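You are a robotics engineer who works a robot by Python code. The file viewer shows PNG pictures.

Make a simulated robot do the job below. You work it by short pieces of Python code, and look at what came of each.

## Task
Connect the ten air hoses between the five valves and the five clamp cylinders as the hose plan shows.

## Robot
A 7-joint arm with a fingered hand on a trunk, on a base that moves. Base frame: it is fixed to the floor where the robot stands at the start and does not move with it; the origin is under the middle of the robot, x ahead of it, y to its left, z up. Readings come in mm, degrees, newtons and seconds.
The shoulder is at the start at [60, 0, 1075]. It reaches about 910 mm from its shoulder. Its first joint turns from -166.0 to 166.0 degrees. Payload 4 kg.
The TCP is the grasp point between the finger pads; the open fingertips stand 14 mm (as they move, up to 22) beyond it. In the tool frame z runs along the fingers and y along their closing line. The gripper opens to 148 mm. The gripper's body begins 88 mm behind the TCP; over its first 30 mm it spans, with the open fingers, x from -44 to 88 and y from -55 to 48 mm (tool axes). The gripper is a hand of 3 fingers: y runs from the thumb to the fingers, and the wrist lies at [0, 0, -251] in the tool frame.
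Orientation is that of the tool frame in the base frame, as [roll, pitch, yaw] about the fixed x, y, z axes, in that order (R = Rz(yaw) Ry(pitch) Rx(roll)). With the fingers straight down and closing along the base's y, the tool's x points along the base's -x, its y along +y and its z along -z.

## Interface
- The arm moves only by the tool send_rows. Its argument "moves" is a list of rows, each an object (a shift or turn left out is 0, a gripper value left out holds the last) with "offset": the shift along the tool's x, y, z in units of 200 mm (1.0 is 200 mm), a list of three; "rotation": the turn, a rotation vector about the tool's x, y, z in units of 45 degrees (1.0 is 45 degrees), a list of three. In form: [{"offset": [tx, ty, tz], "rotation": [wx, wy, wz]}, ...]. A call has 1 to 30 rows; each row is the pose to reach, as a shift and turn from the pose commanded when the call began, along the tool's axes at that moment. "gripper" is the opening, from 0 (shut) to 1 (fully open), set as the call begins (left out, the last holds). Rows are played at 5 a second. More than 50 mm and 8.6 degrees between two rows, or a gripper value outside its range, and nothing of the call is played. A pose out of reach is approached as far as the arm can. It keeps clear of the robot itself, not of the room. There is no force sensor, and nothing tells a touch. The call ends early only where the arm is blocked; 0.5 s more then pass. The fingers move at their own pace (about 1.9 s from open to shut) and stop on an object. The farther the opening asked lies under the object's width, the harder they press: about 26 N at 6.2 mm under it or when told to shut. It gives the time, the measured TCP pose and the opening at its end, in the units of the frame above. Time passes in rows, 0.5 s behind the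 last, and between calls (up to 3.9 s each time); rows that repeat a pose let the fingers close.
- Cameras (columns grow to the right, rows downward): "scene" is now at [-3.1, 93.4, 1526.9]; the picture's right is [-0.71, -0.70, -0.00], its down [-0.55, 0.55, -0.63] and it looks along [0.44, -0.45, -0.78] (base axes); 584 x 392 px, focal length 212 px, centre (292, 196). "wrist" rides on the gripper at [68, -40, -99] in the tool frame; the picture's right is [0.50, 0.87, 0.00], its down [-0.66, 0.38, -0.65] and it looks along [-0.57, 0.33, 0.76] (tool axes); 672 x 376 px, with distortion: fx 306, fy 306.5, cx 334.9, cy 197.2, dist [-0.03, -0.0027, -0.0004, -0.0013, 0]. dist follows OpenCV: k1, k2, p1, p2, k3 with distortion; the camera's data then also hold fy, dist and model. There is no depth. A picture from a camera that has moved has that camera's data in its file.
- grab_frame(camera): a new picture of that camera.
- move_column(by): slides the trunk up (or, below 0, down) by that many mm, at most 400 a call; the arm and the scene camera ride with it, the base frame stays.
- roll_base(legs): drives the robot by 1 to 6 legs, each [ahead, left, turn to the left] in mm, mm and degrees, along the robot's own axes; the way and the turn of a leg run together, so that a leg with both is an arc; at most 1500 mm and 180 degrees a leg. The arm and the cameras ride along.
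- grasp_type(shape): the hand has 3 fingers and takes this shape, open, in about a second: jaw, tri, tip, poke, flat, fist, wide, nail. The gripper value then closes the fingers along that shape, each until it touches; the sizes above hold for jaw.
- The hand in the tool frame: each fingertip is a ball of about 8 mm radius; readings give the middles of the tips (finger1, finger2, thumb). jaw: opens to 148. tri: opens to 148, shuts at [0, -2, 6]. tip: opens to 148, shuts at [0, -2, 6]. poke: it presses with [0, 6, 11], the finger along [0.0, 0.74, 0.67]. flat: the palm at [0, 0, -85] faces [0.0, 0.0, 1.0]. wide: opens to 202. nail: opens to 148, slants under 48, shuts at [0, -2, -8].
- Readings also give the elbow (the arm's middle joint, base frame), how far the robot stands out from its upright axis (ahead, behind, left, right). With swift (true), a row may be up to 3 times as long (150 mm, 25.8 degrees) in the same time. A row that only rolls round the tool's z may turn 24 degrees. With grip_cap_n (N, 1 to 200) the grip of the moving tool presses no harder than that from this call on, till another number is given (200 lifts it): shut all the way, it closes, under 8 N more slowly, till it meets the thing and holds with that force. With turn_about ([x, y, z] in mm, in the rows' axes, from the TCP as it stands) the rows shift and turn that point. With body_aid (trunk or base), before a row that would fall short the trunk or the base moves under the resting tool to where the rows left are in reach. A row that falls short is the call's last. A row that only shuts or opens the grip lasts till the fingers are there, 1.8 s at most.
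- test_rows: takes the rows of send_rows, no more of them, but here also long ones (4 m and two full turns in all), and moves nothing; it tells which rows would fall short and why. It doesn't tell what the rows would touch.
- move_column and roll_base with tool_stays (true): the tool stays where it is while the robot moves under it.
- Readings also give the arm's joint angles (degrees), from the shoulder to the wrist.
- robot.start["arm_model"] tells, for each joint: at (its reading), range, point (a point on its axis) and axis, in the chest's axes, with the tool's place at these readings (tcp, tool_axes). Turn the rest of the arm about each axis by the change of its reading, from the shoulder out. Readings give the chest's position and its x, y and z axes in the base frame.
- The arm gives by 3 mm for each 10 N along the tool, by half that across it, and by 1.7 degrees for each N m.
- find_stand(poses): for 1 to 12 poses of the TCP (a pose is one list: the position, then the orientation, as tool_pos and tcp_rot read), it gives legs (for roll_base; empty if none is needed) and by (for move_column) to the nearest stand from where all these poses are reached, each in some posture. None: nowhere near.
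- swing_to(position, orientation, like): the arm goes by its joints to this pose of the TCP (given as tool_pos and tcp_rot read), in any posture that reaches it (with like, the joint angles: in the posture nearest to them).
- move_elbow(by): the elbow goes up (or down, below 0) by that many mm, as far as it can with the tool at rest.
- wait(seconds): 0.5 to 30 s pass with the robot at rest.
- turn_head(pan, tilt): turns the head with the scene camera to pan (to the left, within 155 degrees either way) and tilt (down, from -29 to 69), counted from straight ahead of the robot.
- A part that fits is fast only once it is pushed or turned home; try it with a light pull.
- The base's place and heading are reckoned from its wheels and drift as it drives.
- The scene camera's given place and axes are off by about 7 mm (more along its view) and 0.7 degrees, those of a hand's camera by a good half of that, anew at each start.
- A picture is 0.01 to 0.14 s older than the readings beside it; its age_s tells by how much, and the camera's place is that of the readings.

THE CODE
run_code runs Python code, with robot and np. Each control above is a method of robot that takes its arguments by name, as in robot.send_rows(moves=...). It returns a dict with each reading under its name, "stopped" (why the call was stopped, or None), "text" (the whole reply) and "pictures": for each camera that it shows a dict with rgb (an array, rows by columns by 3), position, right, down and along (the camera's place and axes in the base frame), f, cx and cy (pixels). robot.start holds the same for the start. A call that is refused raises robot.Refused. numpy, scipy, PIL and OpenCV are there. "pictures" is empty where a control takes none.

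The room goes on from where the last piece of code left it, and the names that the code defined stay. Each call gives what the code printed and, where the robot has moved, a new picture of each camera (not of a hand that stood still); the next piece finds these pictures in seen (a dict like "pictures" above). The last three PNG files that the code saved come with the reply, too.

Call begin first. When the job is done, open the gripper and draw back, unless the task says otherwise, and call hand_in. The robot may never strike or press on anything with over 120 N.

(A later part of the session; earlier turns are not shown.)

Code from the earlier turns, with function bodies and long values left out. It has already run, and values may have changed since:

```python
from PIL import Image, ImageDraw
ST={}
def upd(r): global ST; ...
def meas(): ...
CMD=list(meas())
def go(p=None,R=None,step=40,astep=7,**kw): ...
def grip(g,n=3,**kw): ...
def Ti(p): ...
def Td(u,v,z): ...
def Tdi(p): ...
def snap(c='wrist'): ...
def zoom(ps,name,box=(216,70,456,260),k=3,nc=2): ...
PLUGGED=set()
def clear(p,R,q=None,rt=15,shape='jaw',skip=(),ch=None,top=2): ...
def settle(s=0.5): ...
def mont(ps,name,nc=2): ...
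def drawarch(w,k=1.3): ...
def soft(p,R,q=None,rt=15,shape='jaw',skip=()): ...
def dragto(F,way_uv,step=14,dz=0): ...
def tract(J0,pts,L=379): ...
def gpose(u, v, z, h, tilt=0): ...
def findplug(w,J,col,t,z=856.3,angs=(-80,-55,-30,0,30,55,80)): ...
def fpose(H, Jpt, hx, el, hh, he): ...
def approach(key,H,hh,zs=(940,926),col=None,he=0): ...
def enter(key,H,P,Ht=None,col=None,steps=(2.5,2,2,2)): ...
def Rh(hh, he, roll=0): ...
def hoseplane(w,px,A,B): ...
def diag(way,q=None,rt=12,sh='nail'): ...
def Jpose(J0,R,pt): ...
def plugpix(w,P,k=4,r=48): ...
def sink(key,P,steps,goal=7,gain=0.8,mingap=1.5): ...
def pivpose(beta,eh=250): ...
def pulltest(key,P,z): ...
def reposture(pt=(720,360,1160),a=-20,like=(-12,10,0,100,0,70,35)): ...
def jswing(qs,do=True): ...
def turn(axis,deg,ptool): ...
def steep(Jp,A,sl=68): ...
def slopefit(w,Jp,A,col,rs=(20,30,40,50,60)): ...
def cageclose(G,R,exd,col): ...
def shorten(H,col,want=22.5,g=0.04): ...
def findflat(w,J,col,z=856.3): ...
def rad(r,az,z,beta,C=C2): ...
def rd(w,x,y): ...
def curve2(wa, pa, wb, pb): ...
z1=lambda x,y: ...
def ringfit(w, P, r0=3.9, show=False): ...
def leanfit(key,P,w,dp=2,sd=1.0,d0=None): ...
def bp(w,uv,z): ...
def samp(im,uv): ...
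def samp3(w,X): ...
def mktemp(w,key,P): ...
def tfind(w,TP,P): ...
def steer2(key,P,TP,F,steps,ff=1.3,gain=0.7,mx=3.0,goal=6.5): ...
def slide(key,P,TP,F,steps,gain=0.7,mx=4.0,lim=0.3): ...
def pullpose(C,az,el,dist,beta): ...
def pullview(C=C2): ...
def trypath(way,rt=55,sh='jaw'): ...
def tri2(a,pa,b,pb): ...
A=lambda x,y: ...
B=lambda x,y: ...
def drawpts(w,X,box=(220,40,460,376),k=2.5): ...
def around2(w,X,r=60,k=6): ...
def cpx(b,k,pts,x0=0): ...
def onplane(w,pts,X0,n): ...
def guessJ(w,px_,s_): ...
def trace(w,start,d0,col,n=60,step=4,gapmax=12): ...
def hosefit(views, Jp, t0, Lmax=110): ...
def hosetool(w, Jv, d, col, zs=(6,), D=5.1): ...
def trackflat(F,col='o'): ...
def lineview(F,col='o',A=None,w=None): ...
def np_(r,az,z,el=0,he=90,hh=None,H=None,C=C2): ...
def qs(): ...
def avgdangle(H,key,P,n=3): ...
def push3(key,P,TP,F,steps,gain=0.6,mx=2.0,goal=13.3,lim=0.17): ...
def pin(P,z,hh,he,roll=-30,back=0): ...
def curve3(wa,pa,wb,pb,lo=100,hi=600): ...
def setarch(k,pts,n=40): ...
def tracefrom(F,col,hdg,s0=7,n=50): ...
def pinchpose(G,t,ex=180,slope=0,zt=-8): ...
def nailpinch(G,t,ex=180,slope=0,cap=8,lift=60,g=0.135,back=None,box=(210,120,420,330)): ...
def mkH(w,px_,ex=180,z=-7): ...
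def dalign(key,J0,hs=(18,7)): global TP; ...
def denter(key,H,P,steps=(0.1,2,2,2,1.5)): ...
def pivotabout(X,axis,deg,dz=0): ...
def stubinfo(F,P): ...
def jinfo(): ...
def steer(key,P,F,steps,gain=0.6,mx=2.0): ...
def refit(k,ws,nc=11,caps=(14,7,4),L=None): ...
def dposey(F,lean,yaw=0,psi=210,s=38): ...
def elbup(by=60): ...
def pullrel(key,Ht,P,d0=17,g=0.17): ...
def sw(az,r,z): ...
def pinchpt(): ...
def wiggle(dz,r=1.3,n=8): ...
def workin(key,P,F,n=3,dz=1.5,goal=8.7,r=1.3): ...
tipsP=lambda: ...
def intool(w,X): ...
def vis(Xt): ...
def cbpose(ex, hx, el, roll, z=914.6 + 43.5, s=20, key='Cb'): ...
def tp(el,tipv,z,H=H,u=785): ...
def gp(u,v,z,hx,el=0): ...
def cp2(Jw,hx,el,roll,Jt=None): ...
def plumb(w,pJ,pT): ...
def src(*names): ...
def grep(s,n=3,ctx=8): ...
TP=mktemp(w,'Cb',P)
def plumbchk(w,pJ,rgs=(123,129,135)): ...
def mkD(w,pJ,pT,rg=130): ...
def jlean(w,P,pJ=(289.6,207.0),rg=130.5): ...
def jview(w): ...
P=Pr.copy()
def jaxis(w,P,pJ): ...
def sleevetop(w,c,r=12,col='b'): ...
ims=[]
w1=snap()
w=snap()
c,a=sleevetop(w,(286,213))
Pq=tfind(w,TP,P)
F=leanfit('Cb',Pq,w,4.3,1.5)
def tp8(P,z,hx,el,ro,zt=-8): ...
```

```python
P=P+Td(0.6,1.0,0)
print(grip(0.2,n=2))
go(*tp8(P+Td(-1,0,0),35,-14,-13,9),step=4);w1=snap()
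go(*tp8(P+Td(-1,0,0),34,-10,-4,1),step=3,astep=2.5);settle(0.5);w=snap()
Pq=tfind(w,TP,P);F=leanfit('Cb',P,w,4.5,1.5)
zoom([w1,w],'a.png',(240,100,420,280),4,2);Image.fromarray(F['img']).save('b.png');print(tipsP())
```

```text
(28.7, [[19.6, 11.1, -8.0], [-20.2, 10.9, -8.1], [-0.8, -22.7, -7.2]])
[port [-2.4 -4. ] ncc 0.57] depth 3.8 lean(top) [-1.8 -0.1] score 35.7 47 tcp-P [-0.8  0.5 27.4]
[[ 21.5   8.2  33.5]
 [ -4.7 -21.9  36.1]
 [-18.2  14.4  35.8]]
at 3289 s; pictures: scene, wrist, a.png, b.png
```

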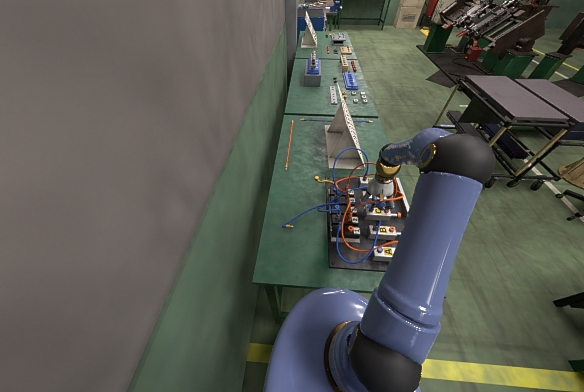

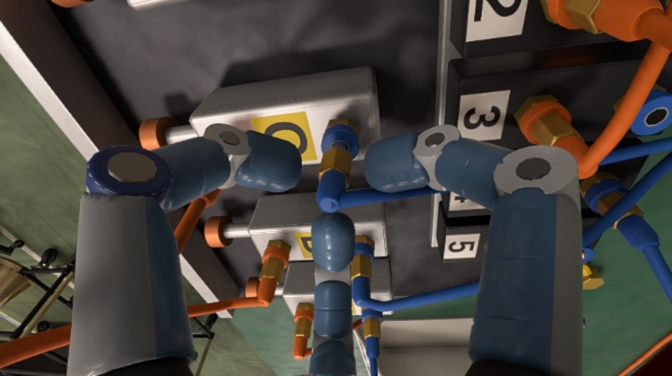

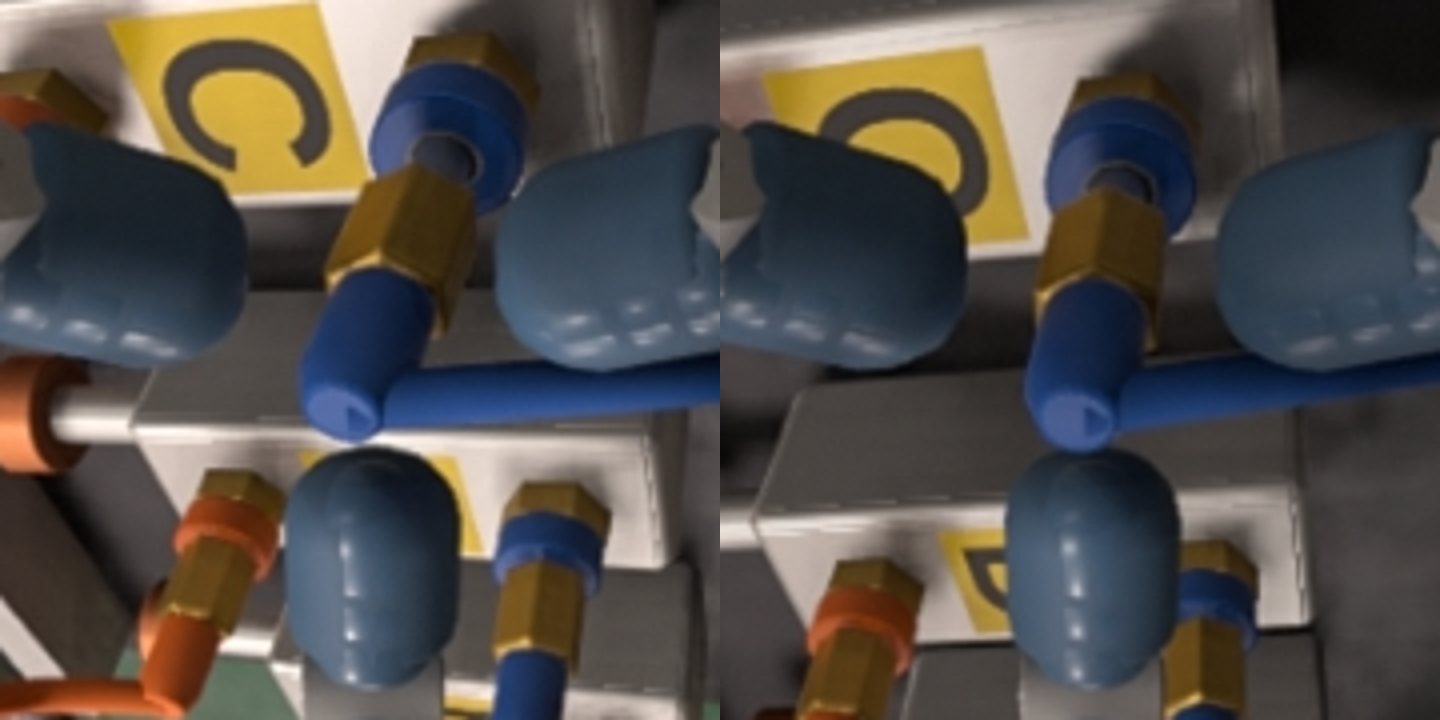

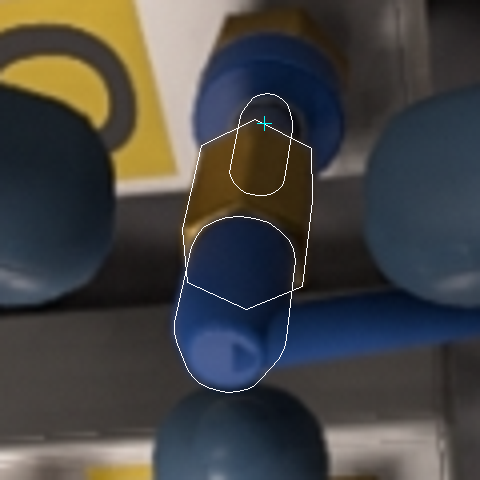

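```python
P=P+Td(0.5,0,0)
go(*tp8(P+Td(-0.3,-0.3,0),30,1,-3,1),step=2,astep=2.5);settle(0.5);w1=snap();print(tipsP())
print(grip(0.12,n=2));print(grip(0,n=4,grip_cap_n=8));w=snap();print(tipsP())
F=leanfit('Cb',P,w,4.5,1.5)
zoom([w1,w],'a.png',(240,100,420,280),4,2)
```

```text
[[ 20.4  11.3  29.1]
 [  0.4 -23.2  31.1]
 [-19.8  10.   30.7]]
(17.1, [[15.5, 9.5, -7.7], [-13.0, 7.6, -7.9], [0.2, -17.2, -8.5]])
(9.7, [[10.0, 6.5, -7.9], [-10.7, 6.4, -8.0], [-0.1, -12.0, -8.3]])
[[ 11.1   5.4  30.1]
 [  1.1 -12.7  31.1]
 [ -9.9   5.5  31.7]]
depth 4.7 lean(top) [-2.  -1.4] score 29.6 33 tcp-P [ 0.2 -0.4 22.9]
at 3293 s; pictures: scene, wrist, a.png
```

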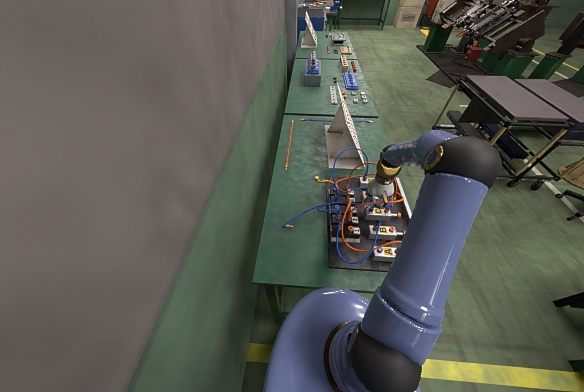

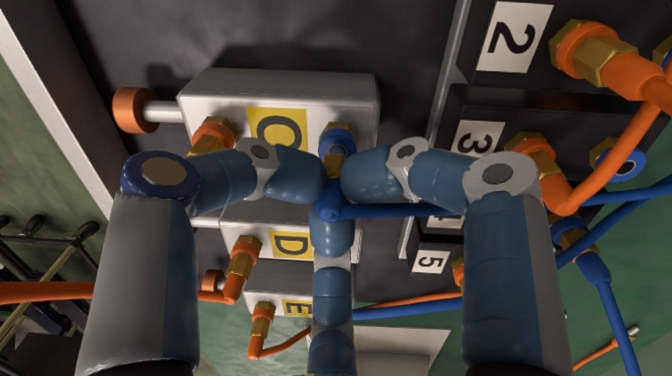

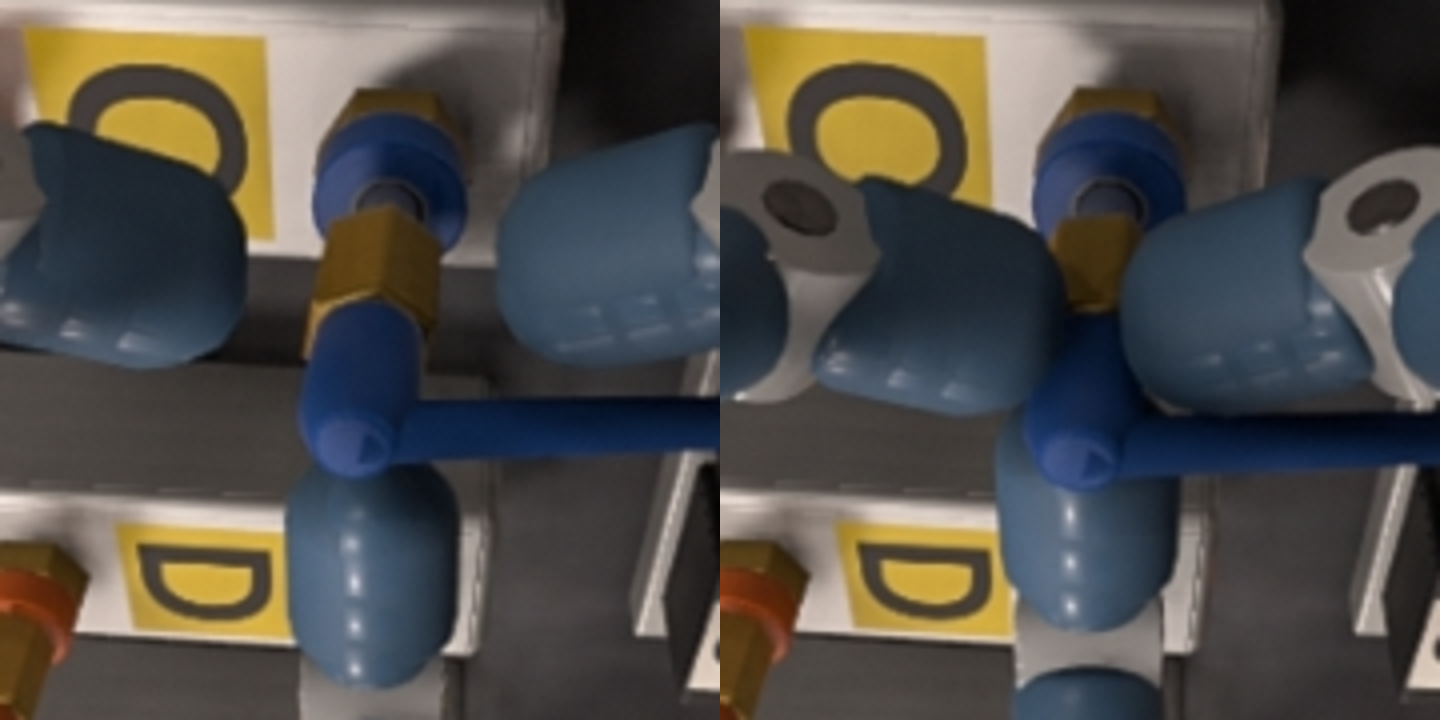

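```python
print(grip(0,n=2,grip_cap_n=16));go(CMD[0]+Td(0.3,0.6,0),step=1)
def pressv(P,n=7,dz=2.5,maxlag=7.5,zmin=14):
    ims=[];h=lambda:tipsP()[:,2].mean()
    for i in range(n):
        go(CMD[0]-[0,0,dz],step=1.5);lag=Tdi(meas()[0]-CMD[0]);w=snap();print('tips z %.1f'%h(),'lag',lag,'gap',ST['finger_gap']);ims.append(np.array(Image.fromarray(w['rgb']).crop((290,105,380,245)).resize((270,420),Image.BICUBIC)))
        if lag[2]>maxlag or h()<zmin: break
    mont(ims,'a.png',min(5,len(ims)));return w
w=pressv(P,6)
```

```text
(8.3, [[9.6, 5.3, -9.0], [-10.9, 5.0, -8.0], [0.2, -10.8, -9.7]])
tips z 33.1 lag [0.7 1.  4.2] gap 8.4
tips z 28.3 lag [1.1 0.7 1.9] gap 8.4
tips z 28.4 lag [0.6 1.1 4.5] gap 8.7
tips z 27.6 lag [ 1.3 -0.5  6.2] gap 8.6
tips z 25.8 lag [0.3 0.2 6.9] gap 9.3
tips z 21.5 lag [ 0.8 -0.1  5.1] gap 9.4
at 3299 s; pictures: scene, wrist, a.png
```

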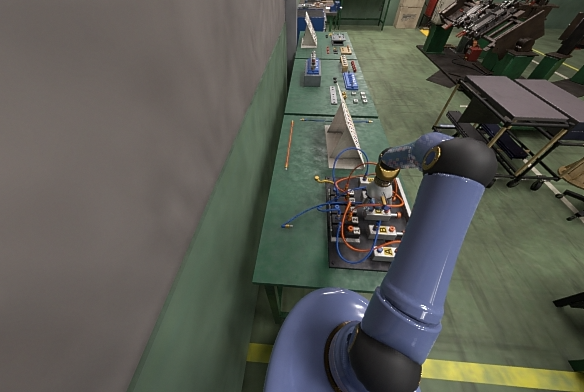

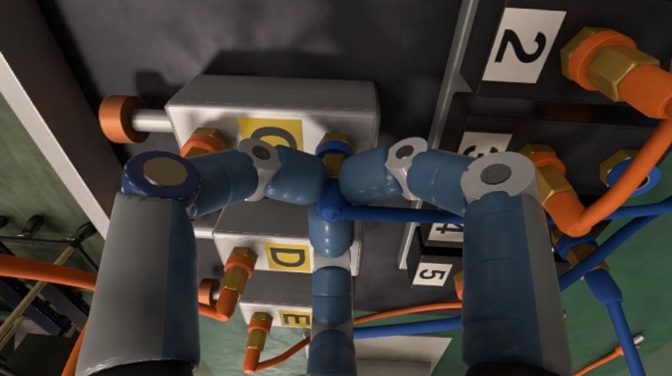

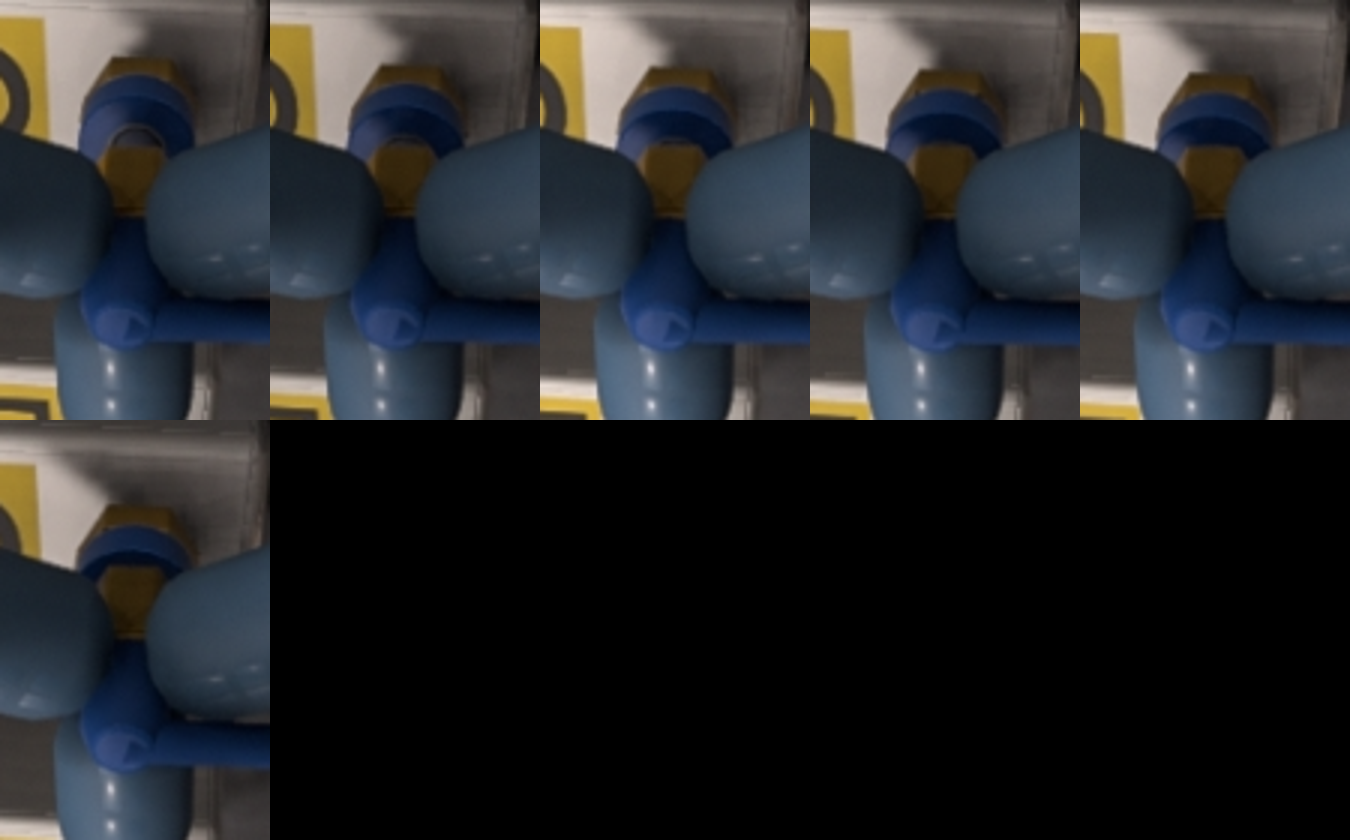

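```python
w=pressv(P,1,2.5)
z0=CMD[0][2]
for dz in (7,10,12.5,7.5):
    go(np.r_[CMD[0][:2],z0+dz],step=1.5);print('tips z %.1f'%tipsP()[:,2].mean(),'lag',Tdi(meas()[0]-CMD[0]),'gap',ST['finger_gap'])
print(grip(0.16,n=3));w=snap();F=leanfit('Cb',P,w,13,3);Image.fromarray(F['img']).save('b.png');zoom([w],'a.png',(240,100,420,280),4,1)
```

```text
tips z 21.4 lag [0.7 0.  7.5] gap 9.1
tips z 21.8 lag [0.7 0.1 0.9] gap 8.6
tips z 21.2 lag [ 1.   0.5 -1.6] gap 7.8
tips z 22.6 lag [ 1.5  1.5 -1.5] gap 4.5
tips z 22.8 lag [1.5 1.2 3.9] gap 2.7
(24.6, [[17.3, 10.1, -7.5], [-18.8, 11.3, -8.0], [-0.3, -20.5, -7.9]])
depth 12.9 lean(top) [0.5 0.2] score 41.5 48 tcp-P [ 0.1  1.5 14.1]
at 3305 s; pictures: scene, wrist, b.png, a.png
```

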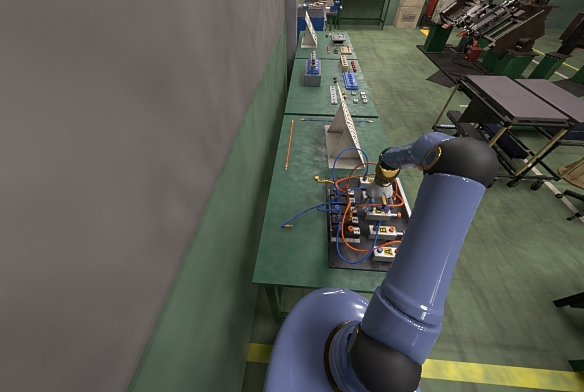

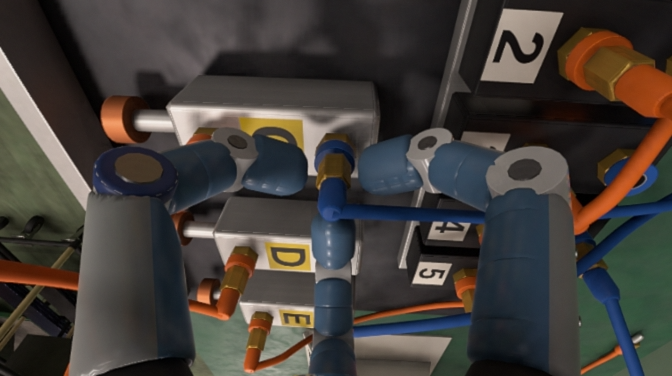

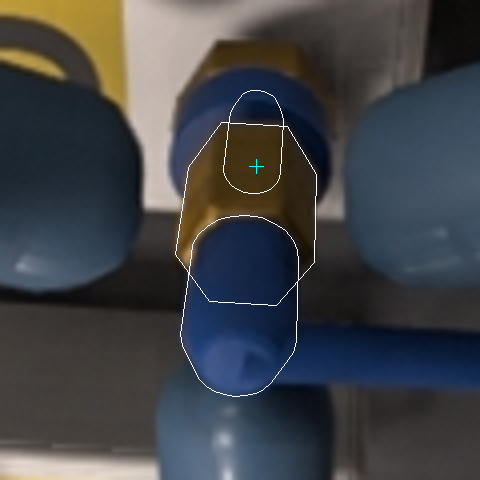

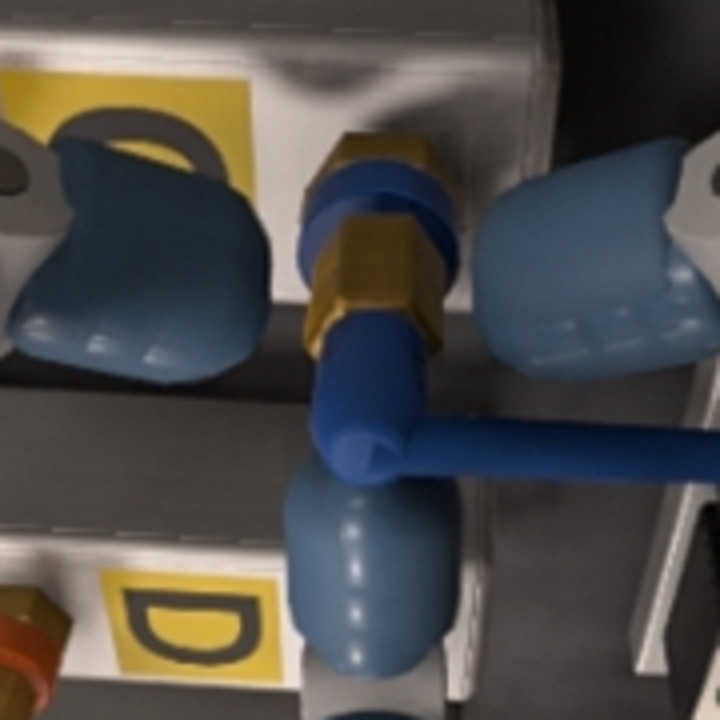

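```python
PLUGGED.add('Cb');grip(0.2,n=2);go(CMD[0]+[0,0,28],step=6);w1=snap();S=leanfit('Cb',P,w1,13.5,3);grip(0.08,n=2)
go(*tp8(P,85,-6,-14,2),step=8,astep=2.5);w2=snap();go(*tp8(P,125,-6,-18,2),step=8,astep=2.5);w3=snap();print(Tdi(meas()[0]-CMD[0]))
mont([w1,w2],'a.png',2)
```

```text
depth 14.9 lean(top) [1.2 2.2] score 24.0 28 tcp-P [ 2.1  2.6 40.9]
[ 1.2 -0.4 -4.4]
at 3312 s; pictures: scene, wrist, a.png
```

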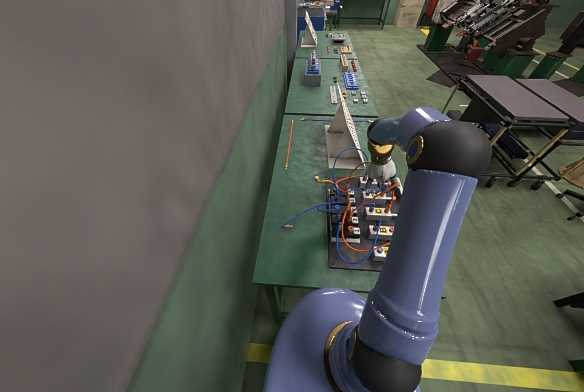

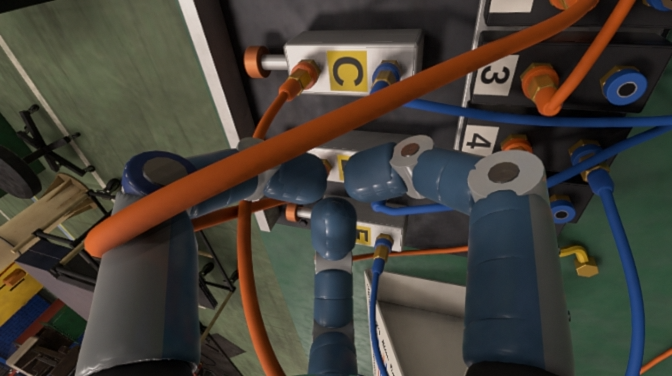

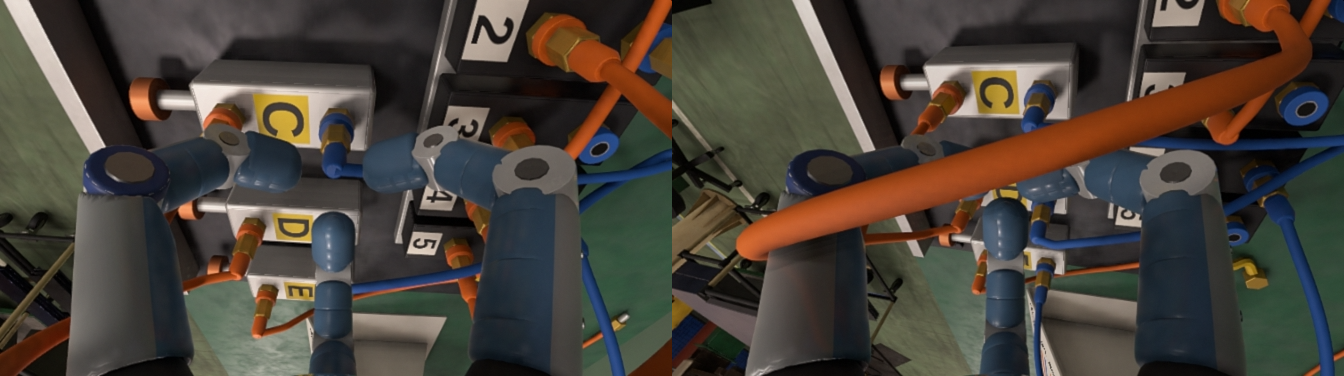

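```python
go(*tp8(P,165,-6,-18,2),step=8,astep=2.5);w1=snap();print(Tdi(meas()[0]-CMD[0]))
go(*tp8(P+Td(15,0,0),215,-6,-18,2),step=10,astep=2.5);settle(0.5);w2=snap();print(Tdi(meas()[0]-CMD[0]))
mont([w1['rgb'],drawarch(w2,1)],'a.png',2);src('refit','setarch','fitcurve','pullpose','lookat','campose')
```

```text
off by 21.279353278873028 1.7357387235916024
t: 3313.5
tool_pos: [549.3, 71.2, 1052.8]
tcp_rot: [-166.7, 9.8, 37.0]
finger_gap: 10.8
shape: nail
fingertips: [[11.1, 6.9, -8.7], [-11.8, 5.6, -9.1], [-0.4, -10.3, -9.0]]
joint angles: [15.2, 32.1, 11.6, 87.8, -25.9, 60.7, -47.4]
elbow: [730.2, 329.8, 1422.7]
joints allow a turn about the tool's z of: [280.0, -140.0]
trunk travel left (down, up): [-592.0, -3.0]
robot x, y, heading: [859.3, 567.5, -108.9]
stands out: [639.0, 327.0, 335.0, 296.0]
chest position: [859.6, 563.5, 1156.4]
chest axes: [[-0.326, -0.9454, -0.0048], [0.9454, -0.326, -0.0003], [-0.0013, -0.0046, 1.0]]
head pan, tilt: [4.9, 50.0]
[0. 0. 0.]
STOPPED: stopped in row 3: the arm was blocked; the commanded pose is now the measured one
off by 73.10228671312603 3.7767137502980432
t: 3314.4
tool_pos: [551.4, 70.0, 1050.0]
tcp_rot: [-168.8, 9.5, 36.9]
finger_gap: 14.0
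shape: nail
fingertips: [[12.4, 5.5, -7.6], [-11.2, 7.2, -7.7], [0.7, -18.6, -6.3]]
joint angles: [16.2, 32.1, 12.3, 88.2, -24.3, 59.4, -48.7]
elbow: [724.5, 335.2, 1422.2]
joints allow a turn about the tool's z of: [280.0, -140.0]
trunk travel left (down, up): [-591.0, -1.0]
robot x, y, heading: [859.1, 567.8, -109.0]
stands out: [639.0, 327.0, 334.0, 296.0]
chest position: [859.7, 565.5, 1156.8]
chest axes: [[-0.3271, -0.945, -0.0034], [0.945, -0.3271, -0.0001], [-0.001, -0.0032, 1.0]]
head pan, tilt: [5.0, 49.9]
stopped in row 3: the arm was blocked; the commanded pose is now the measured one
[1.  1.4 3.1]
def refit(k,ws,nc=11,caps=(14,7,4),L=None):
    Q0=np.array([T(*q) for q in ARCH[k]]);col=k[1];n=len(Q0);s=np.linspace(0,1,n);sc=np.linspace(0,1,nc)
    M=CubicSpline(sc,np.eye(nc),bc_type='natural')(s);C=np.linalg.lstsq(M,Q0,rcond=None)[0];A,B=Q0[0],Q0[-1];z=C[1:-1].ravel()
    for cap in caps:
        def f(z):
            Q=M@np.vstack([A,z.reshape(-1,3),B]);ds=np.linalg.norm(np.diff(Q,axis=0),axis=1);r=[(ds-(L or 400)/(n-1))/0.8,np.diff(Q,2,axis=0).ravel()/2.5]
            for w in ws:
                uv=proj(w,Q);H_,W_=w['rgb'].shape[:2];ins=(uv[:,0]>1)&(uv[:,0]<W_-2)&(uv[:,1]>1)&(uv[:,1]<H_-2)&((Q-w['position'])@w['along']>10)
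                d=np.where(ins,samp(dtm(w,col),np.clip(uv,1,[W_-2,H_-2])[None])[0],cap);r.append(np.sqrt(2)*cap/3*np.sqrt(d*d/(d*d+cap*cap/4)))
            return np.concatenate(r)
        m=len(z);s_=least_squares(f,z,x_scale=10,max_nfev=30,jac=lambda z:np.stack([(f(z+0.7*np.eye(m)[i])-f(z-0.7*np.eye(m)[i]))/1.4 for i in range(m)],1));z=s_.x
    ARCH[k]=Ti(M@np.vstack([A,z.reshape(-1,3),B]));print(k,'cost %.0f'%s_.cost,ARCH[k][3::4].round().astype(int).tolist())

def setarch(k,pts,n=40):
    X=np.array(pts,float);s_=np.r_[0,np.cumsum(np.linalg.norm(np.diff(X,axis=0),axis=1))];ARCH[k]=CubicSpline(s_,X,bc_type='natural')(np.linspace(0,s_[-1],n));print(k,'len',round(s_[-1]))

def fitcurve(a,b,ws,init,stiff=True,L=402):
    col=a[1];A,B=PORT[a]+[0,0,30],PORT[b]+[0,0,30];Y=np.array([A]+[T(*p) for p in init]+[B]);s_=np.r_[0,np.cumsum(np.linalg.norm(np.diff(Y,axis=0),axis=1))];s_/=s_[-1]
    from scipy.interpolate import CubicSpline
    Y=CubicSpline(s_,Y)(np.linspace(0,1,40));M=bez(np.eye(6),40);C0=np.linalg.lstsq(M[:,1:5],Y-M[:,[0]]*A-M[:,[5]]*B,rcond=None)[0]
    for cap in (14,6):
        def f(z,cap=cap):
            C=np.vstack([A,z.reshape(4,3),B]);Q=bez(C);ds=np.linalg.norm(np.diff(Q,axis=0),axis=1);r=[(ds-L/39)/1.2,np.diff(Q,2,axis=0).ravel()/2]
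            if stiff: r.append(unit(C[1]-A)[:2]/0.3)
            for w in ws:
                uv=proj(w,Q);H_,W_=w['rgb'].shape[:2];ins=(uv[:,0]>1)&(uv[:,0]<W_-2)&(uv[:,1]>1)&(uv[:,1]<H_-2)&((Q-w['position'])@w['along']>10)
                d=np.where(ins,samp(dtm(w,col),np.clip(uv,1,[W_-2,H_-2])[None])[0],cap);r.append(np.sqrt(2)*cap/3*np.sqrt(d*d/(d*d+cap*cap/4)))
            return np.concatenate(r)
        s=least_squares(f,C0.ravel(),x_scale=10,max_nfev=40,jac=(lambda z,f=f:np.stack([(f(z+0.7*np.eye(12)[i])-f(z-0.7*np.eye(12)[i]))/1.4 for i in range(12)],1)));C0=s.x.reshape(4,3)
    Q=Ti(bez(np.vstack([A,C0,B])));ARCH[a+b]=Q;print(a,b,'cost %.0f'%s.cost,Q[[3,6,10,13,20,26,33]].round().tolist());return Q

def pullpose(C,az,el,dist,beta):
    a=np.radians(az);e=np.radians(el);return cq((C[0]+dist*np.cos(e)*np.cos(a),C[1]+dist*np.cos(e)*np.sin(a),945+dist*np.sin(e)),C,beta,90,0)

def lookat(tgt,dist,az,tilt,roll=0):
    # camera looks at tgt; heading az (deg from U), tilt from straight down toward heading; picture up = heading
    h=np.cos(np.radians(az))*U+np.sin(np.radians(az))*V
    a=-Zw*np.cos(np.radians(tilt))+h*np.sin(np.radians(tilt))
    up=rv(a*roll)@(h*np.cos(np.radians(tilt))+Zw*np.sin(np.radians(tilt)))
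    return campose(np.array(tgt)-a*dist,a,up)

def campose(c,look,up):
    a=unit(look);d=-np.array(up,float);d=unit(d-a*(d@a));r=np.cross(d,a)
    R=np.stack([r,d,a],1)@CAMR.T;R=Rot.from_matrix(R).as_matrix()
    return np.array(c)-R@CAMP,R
at 3315 s; pictures: scene, wrist, a.png
```

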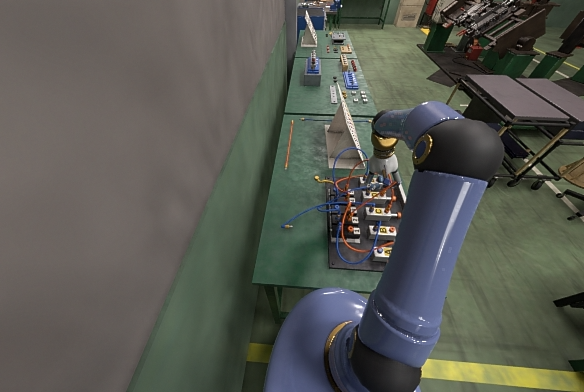

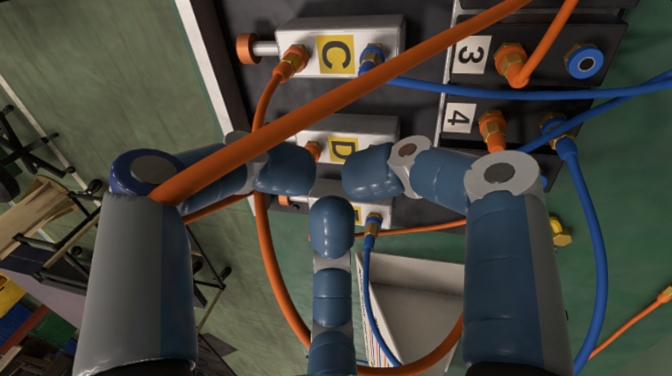

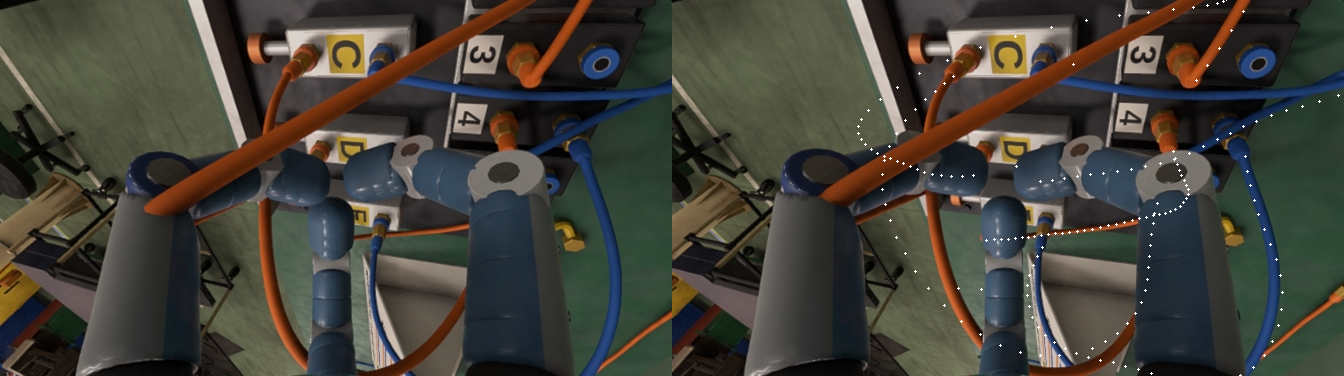

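```python
w0=snap();print(Ti(CMD[0]).round(1))
go(CMD[0]+Td(-3,2,-25),step=5);settle(0.5);w=snap();print(Tdi(meas()[0]-CMD[0]),ST['finger_gap'],ST['fingertips'])
zoom([w0,w],'a.png',(70,110,290,290),3.2,2)
s=snap('scene');Image.fromarray(s['rgb']).crop((320,140,420,250)).resize((900,990),Image.BICUBIC).save('b.png')
```

```text
[ 486.6  240.1 1049.1]
off by 13.547577903502381 1.3025505597042386
t: 3316.7
tool_pos: [549.4, 77.3, 1037.8]
tcp_rot: [-167.5, 9.7, 37.0]
finger_gap: 11.4
shape: nail
fingertips: [[10.9, 6.6, -7.4], [-11.8, 6.7, -8.1], [0.5, -14.4, -8.0]]
joint angles: [15.6, 33.0, 11.3, 89.7, -25.8, 57.8, -47.4]
elbow: [723.5, 331.4, 1421.2]
joints allow a turn about the tool's z of: [280.0, -140.0]
trunk travel left (down, up): [-591.0, -1.0]
robot x, y, heading: [859.3, 567.7, -109.0]
stands out: [632.0, 327.0, 334.0, 296.0]
chest position: [861.1, 567.6, 1156.9]
chest axes: [[-0.3264, -0.9452, -0.0006], [0.9452, -0.3264, 0.0001], [-0.0003, -0.0006, 1.0]]
head pan, tilt: [4.9, 50.0]
[-0.4  0.1  0.2] 10.9 [[10.9, 6.6, -7.4], [-11.8, 6.7, -8.1], [0.7, -12.8, -7.4]]
at 3317 s; pictures: scene, wrist, a.png, b.png
```

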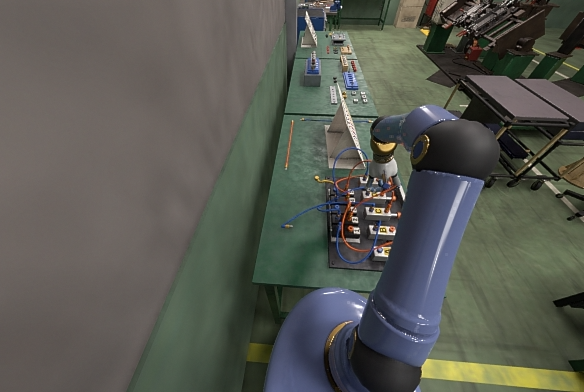

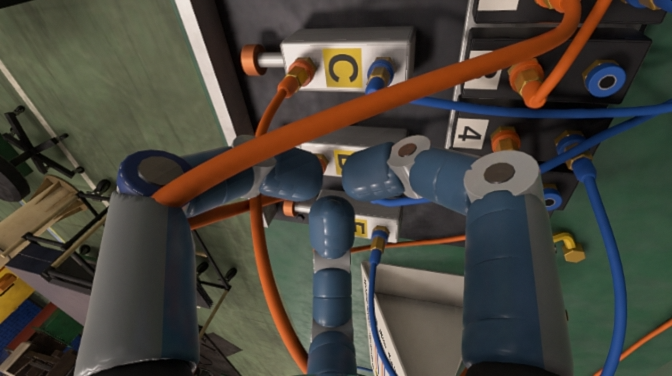

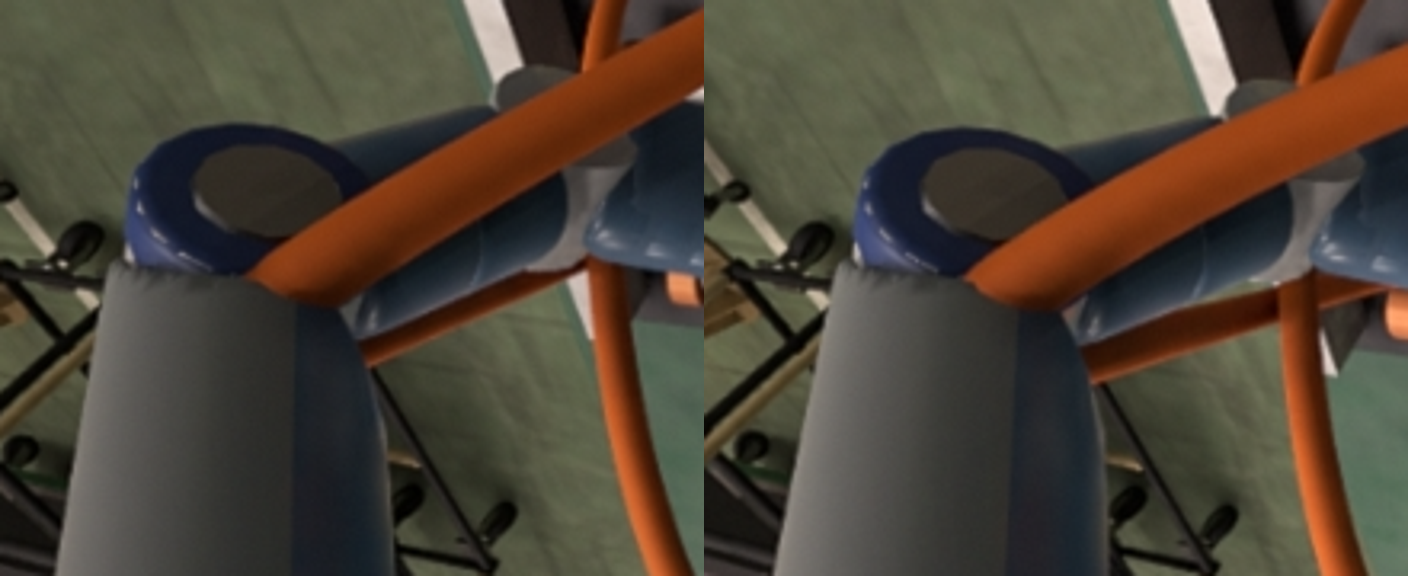

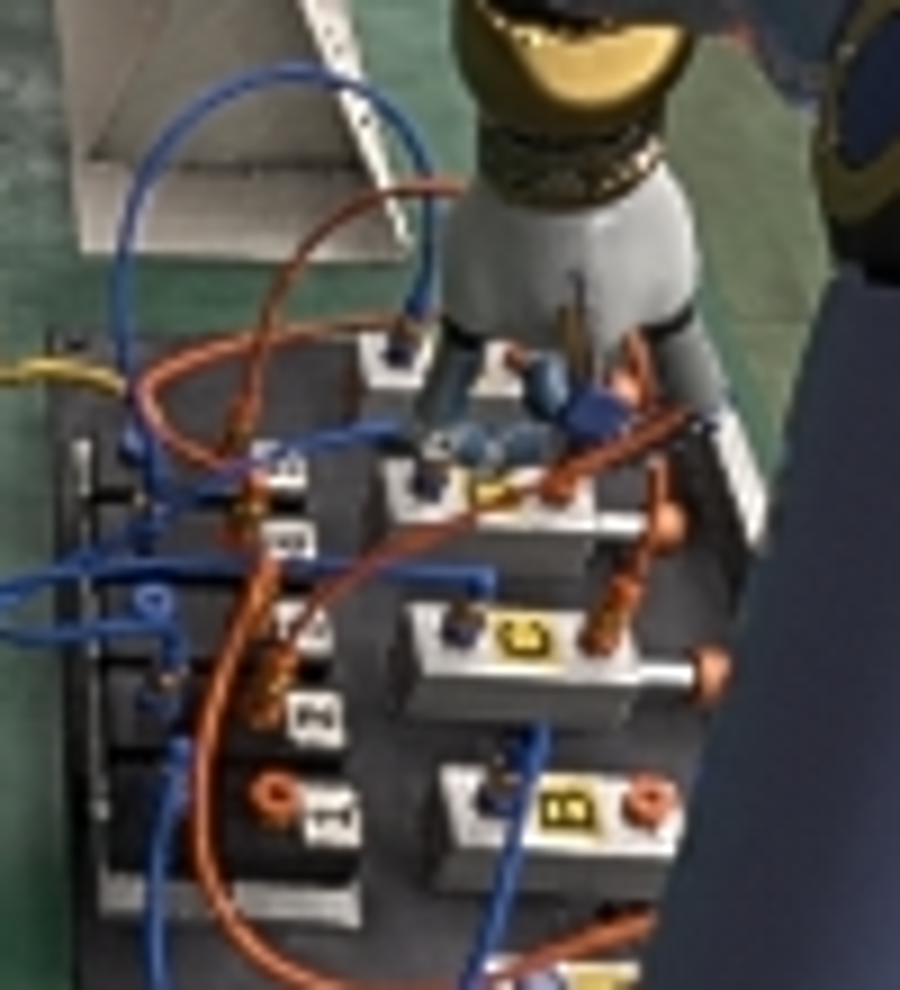

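```python
ims=[]
for d_ in (Td(8,-3,-18),Td(10,-3,-18)):
    go(CMD[0]+d_,step=4);settle(0.5);w=snap();ims.append(w);print(Ti(CMD[0]).round(),Tdi(meas()[0]-CMD[0]),ST['fingertips'])
zoom(ims,'a.png',(50,90,290,310),3,2)
```

```text
[ 490.  243. 1019.] [-1.6  0.1  2. ] [[10.9, 6.6, -7.4], [-11.8, 6.7, -8.1], [0.7, -12.8, -7.4]]
[ 500.  240. 1001.] [-1.   1.2  3.1] [[10.9, 6.6, -7.4], [-11.8, 6.7, -8.1], [0.7, -12.8, -7.4]]
at 3322 s; pictures: scene, wrist, a.png
```

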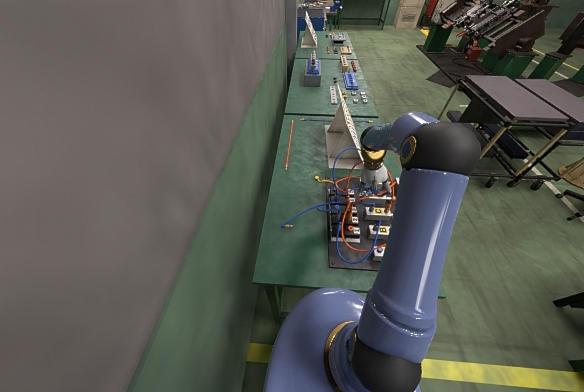

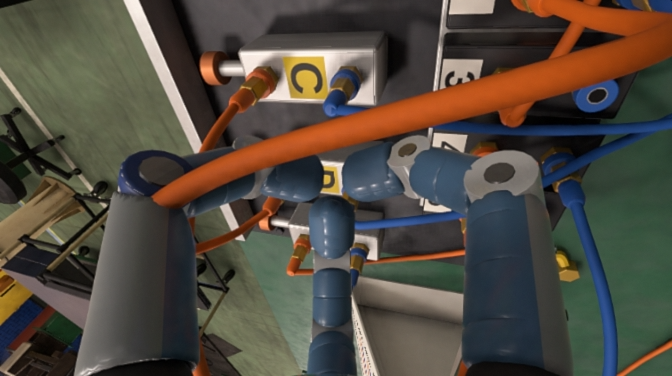

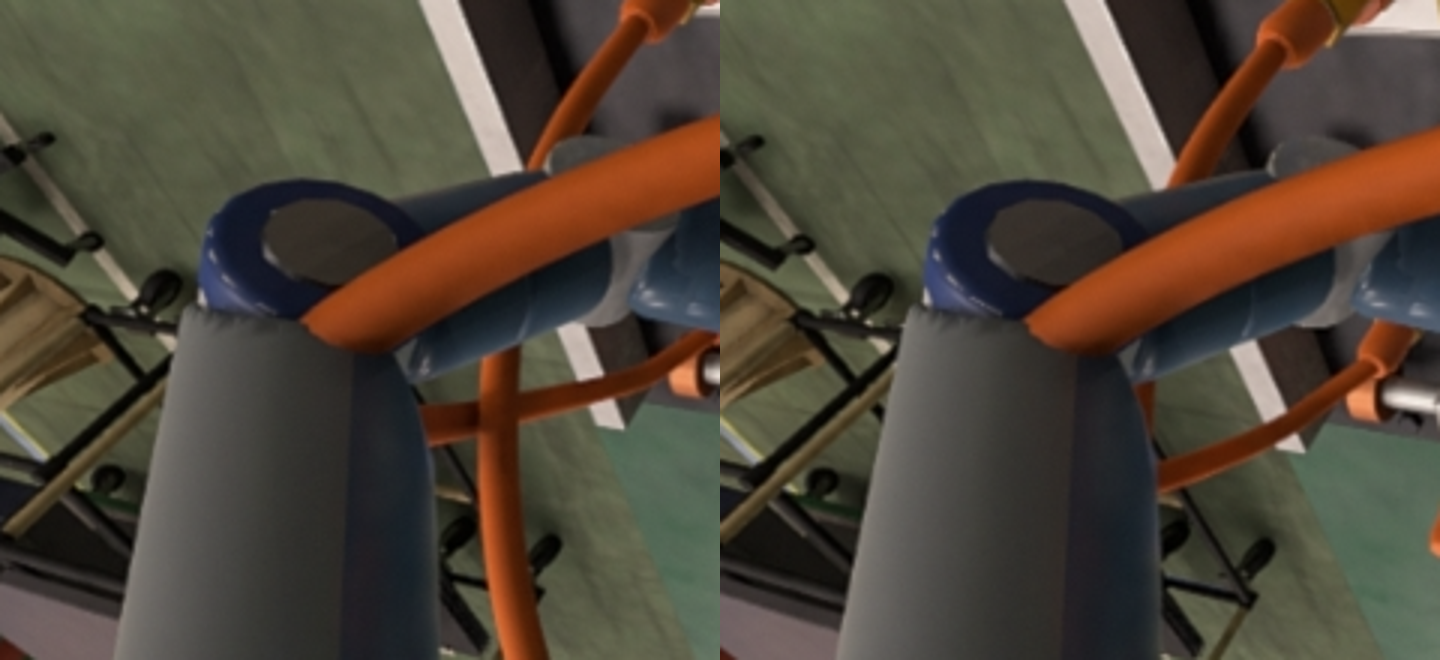

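```python
ims=[]
for g_ in (0.25,0.45):
    print(grip(g_,n=3));w=snap();ims.append(w);print(Tdi(meas()[0]-CMD[0]))
zoom(ims,'a.png',(10,70,290,330),2.6,2)
```

```text
(36.0, [[23.2, 12.9, -8.5], [-23.3, 12.9, -8.7], [0.2, -25.6, -8.3]])
[-1.   1.2  3.1]
(65.2, [[35.1, 20.7, 3.8], [-36.1, 20.6, 2.6], [-0.1, -38.5, 2.1]])
[-1.   1.2  3.1]
at 3326 s; pictures: scene, wrist, a.png
```

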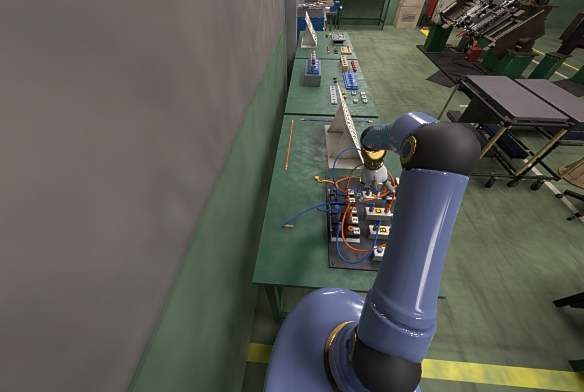

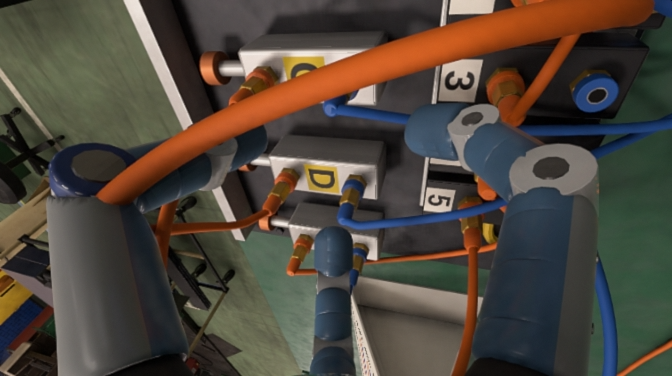

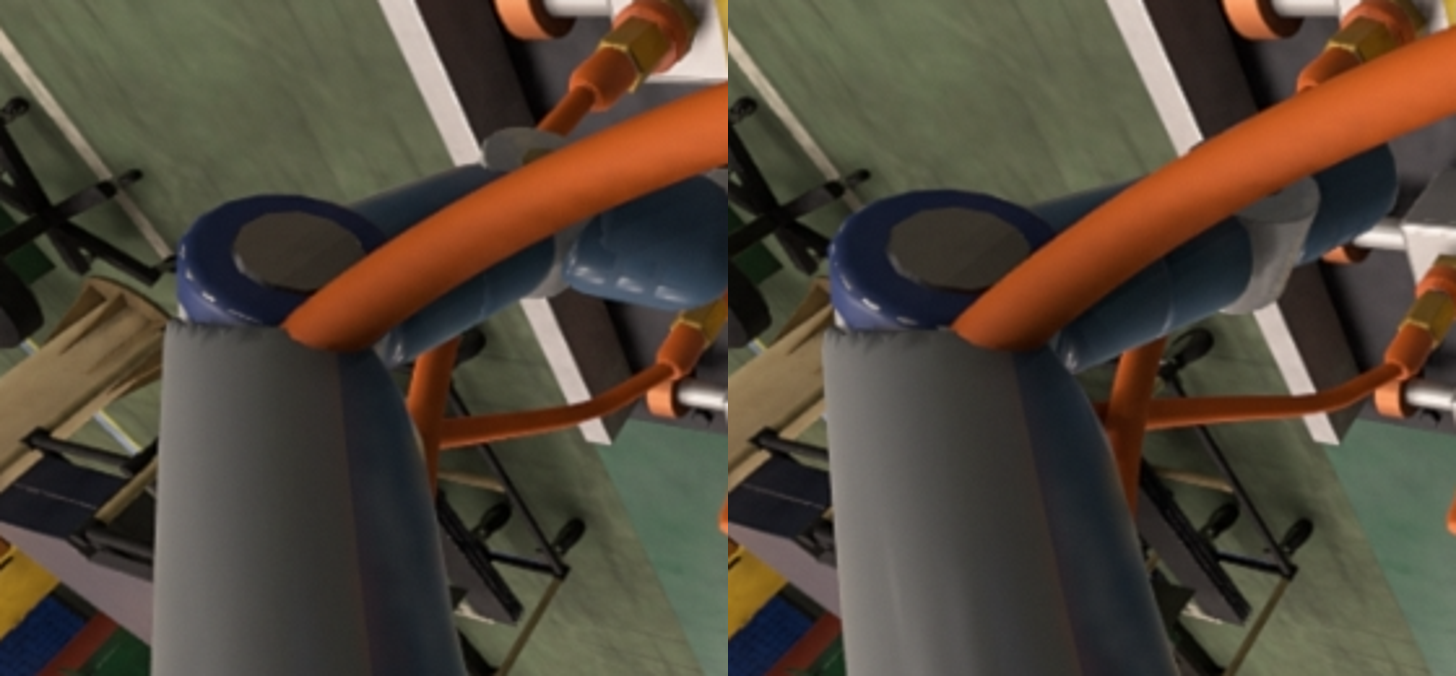

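```python
upd(robot.grasp_type(shape='flat'));settle(0.5);w=snap();print(ST['fingertips'],ST['finger_gap'],Tdi(meas()[0]-CMD[0]))
zoom([w],'a.png',(90,40,400,340),3,1)
```

```text
[[12.8, 12.5, 14.6], [-15.3, 7.7, 15.7], [-0.6, 37.4, -14.9]] 0.3 [-1.   1.2  3.1]
at 3327 s; pictures: scene, wrist, a.png
```

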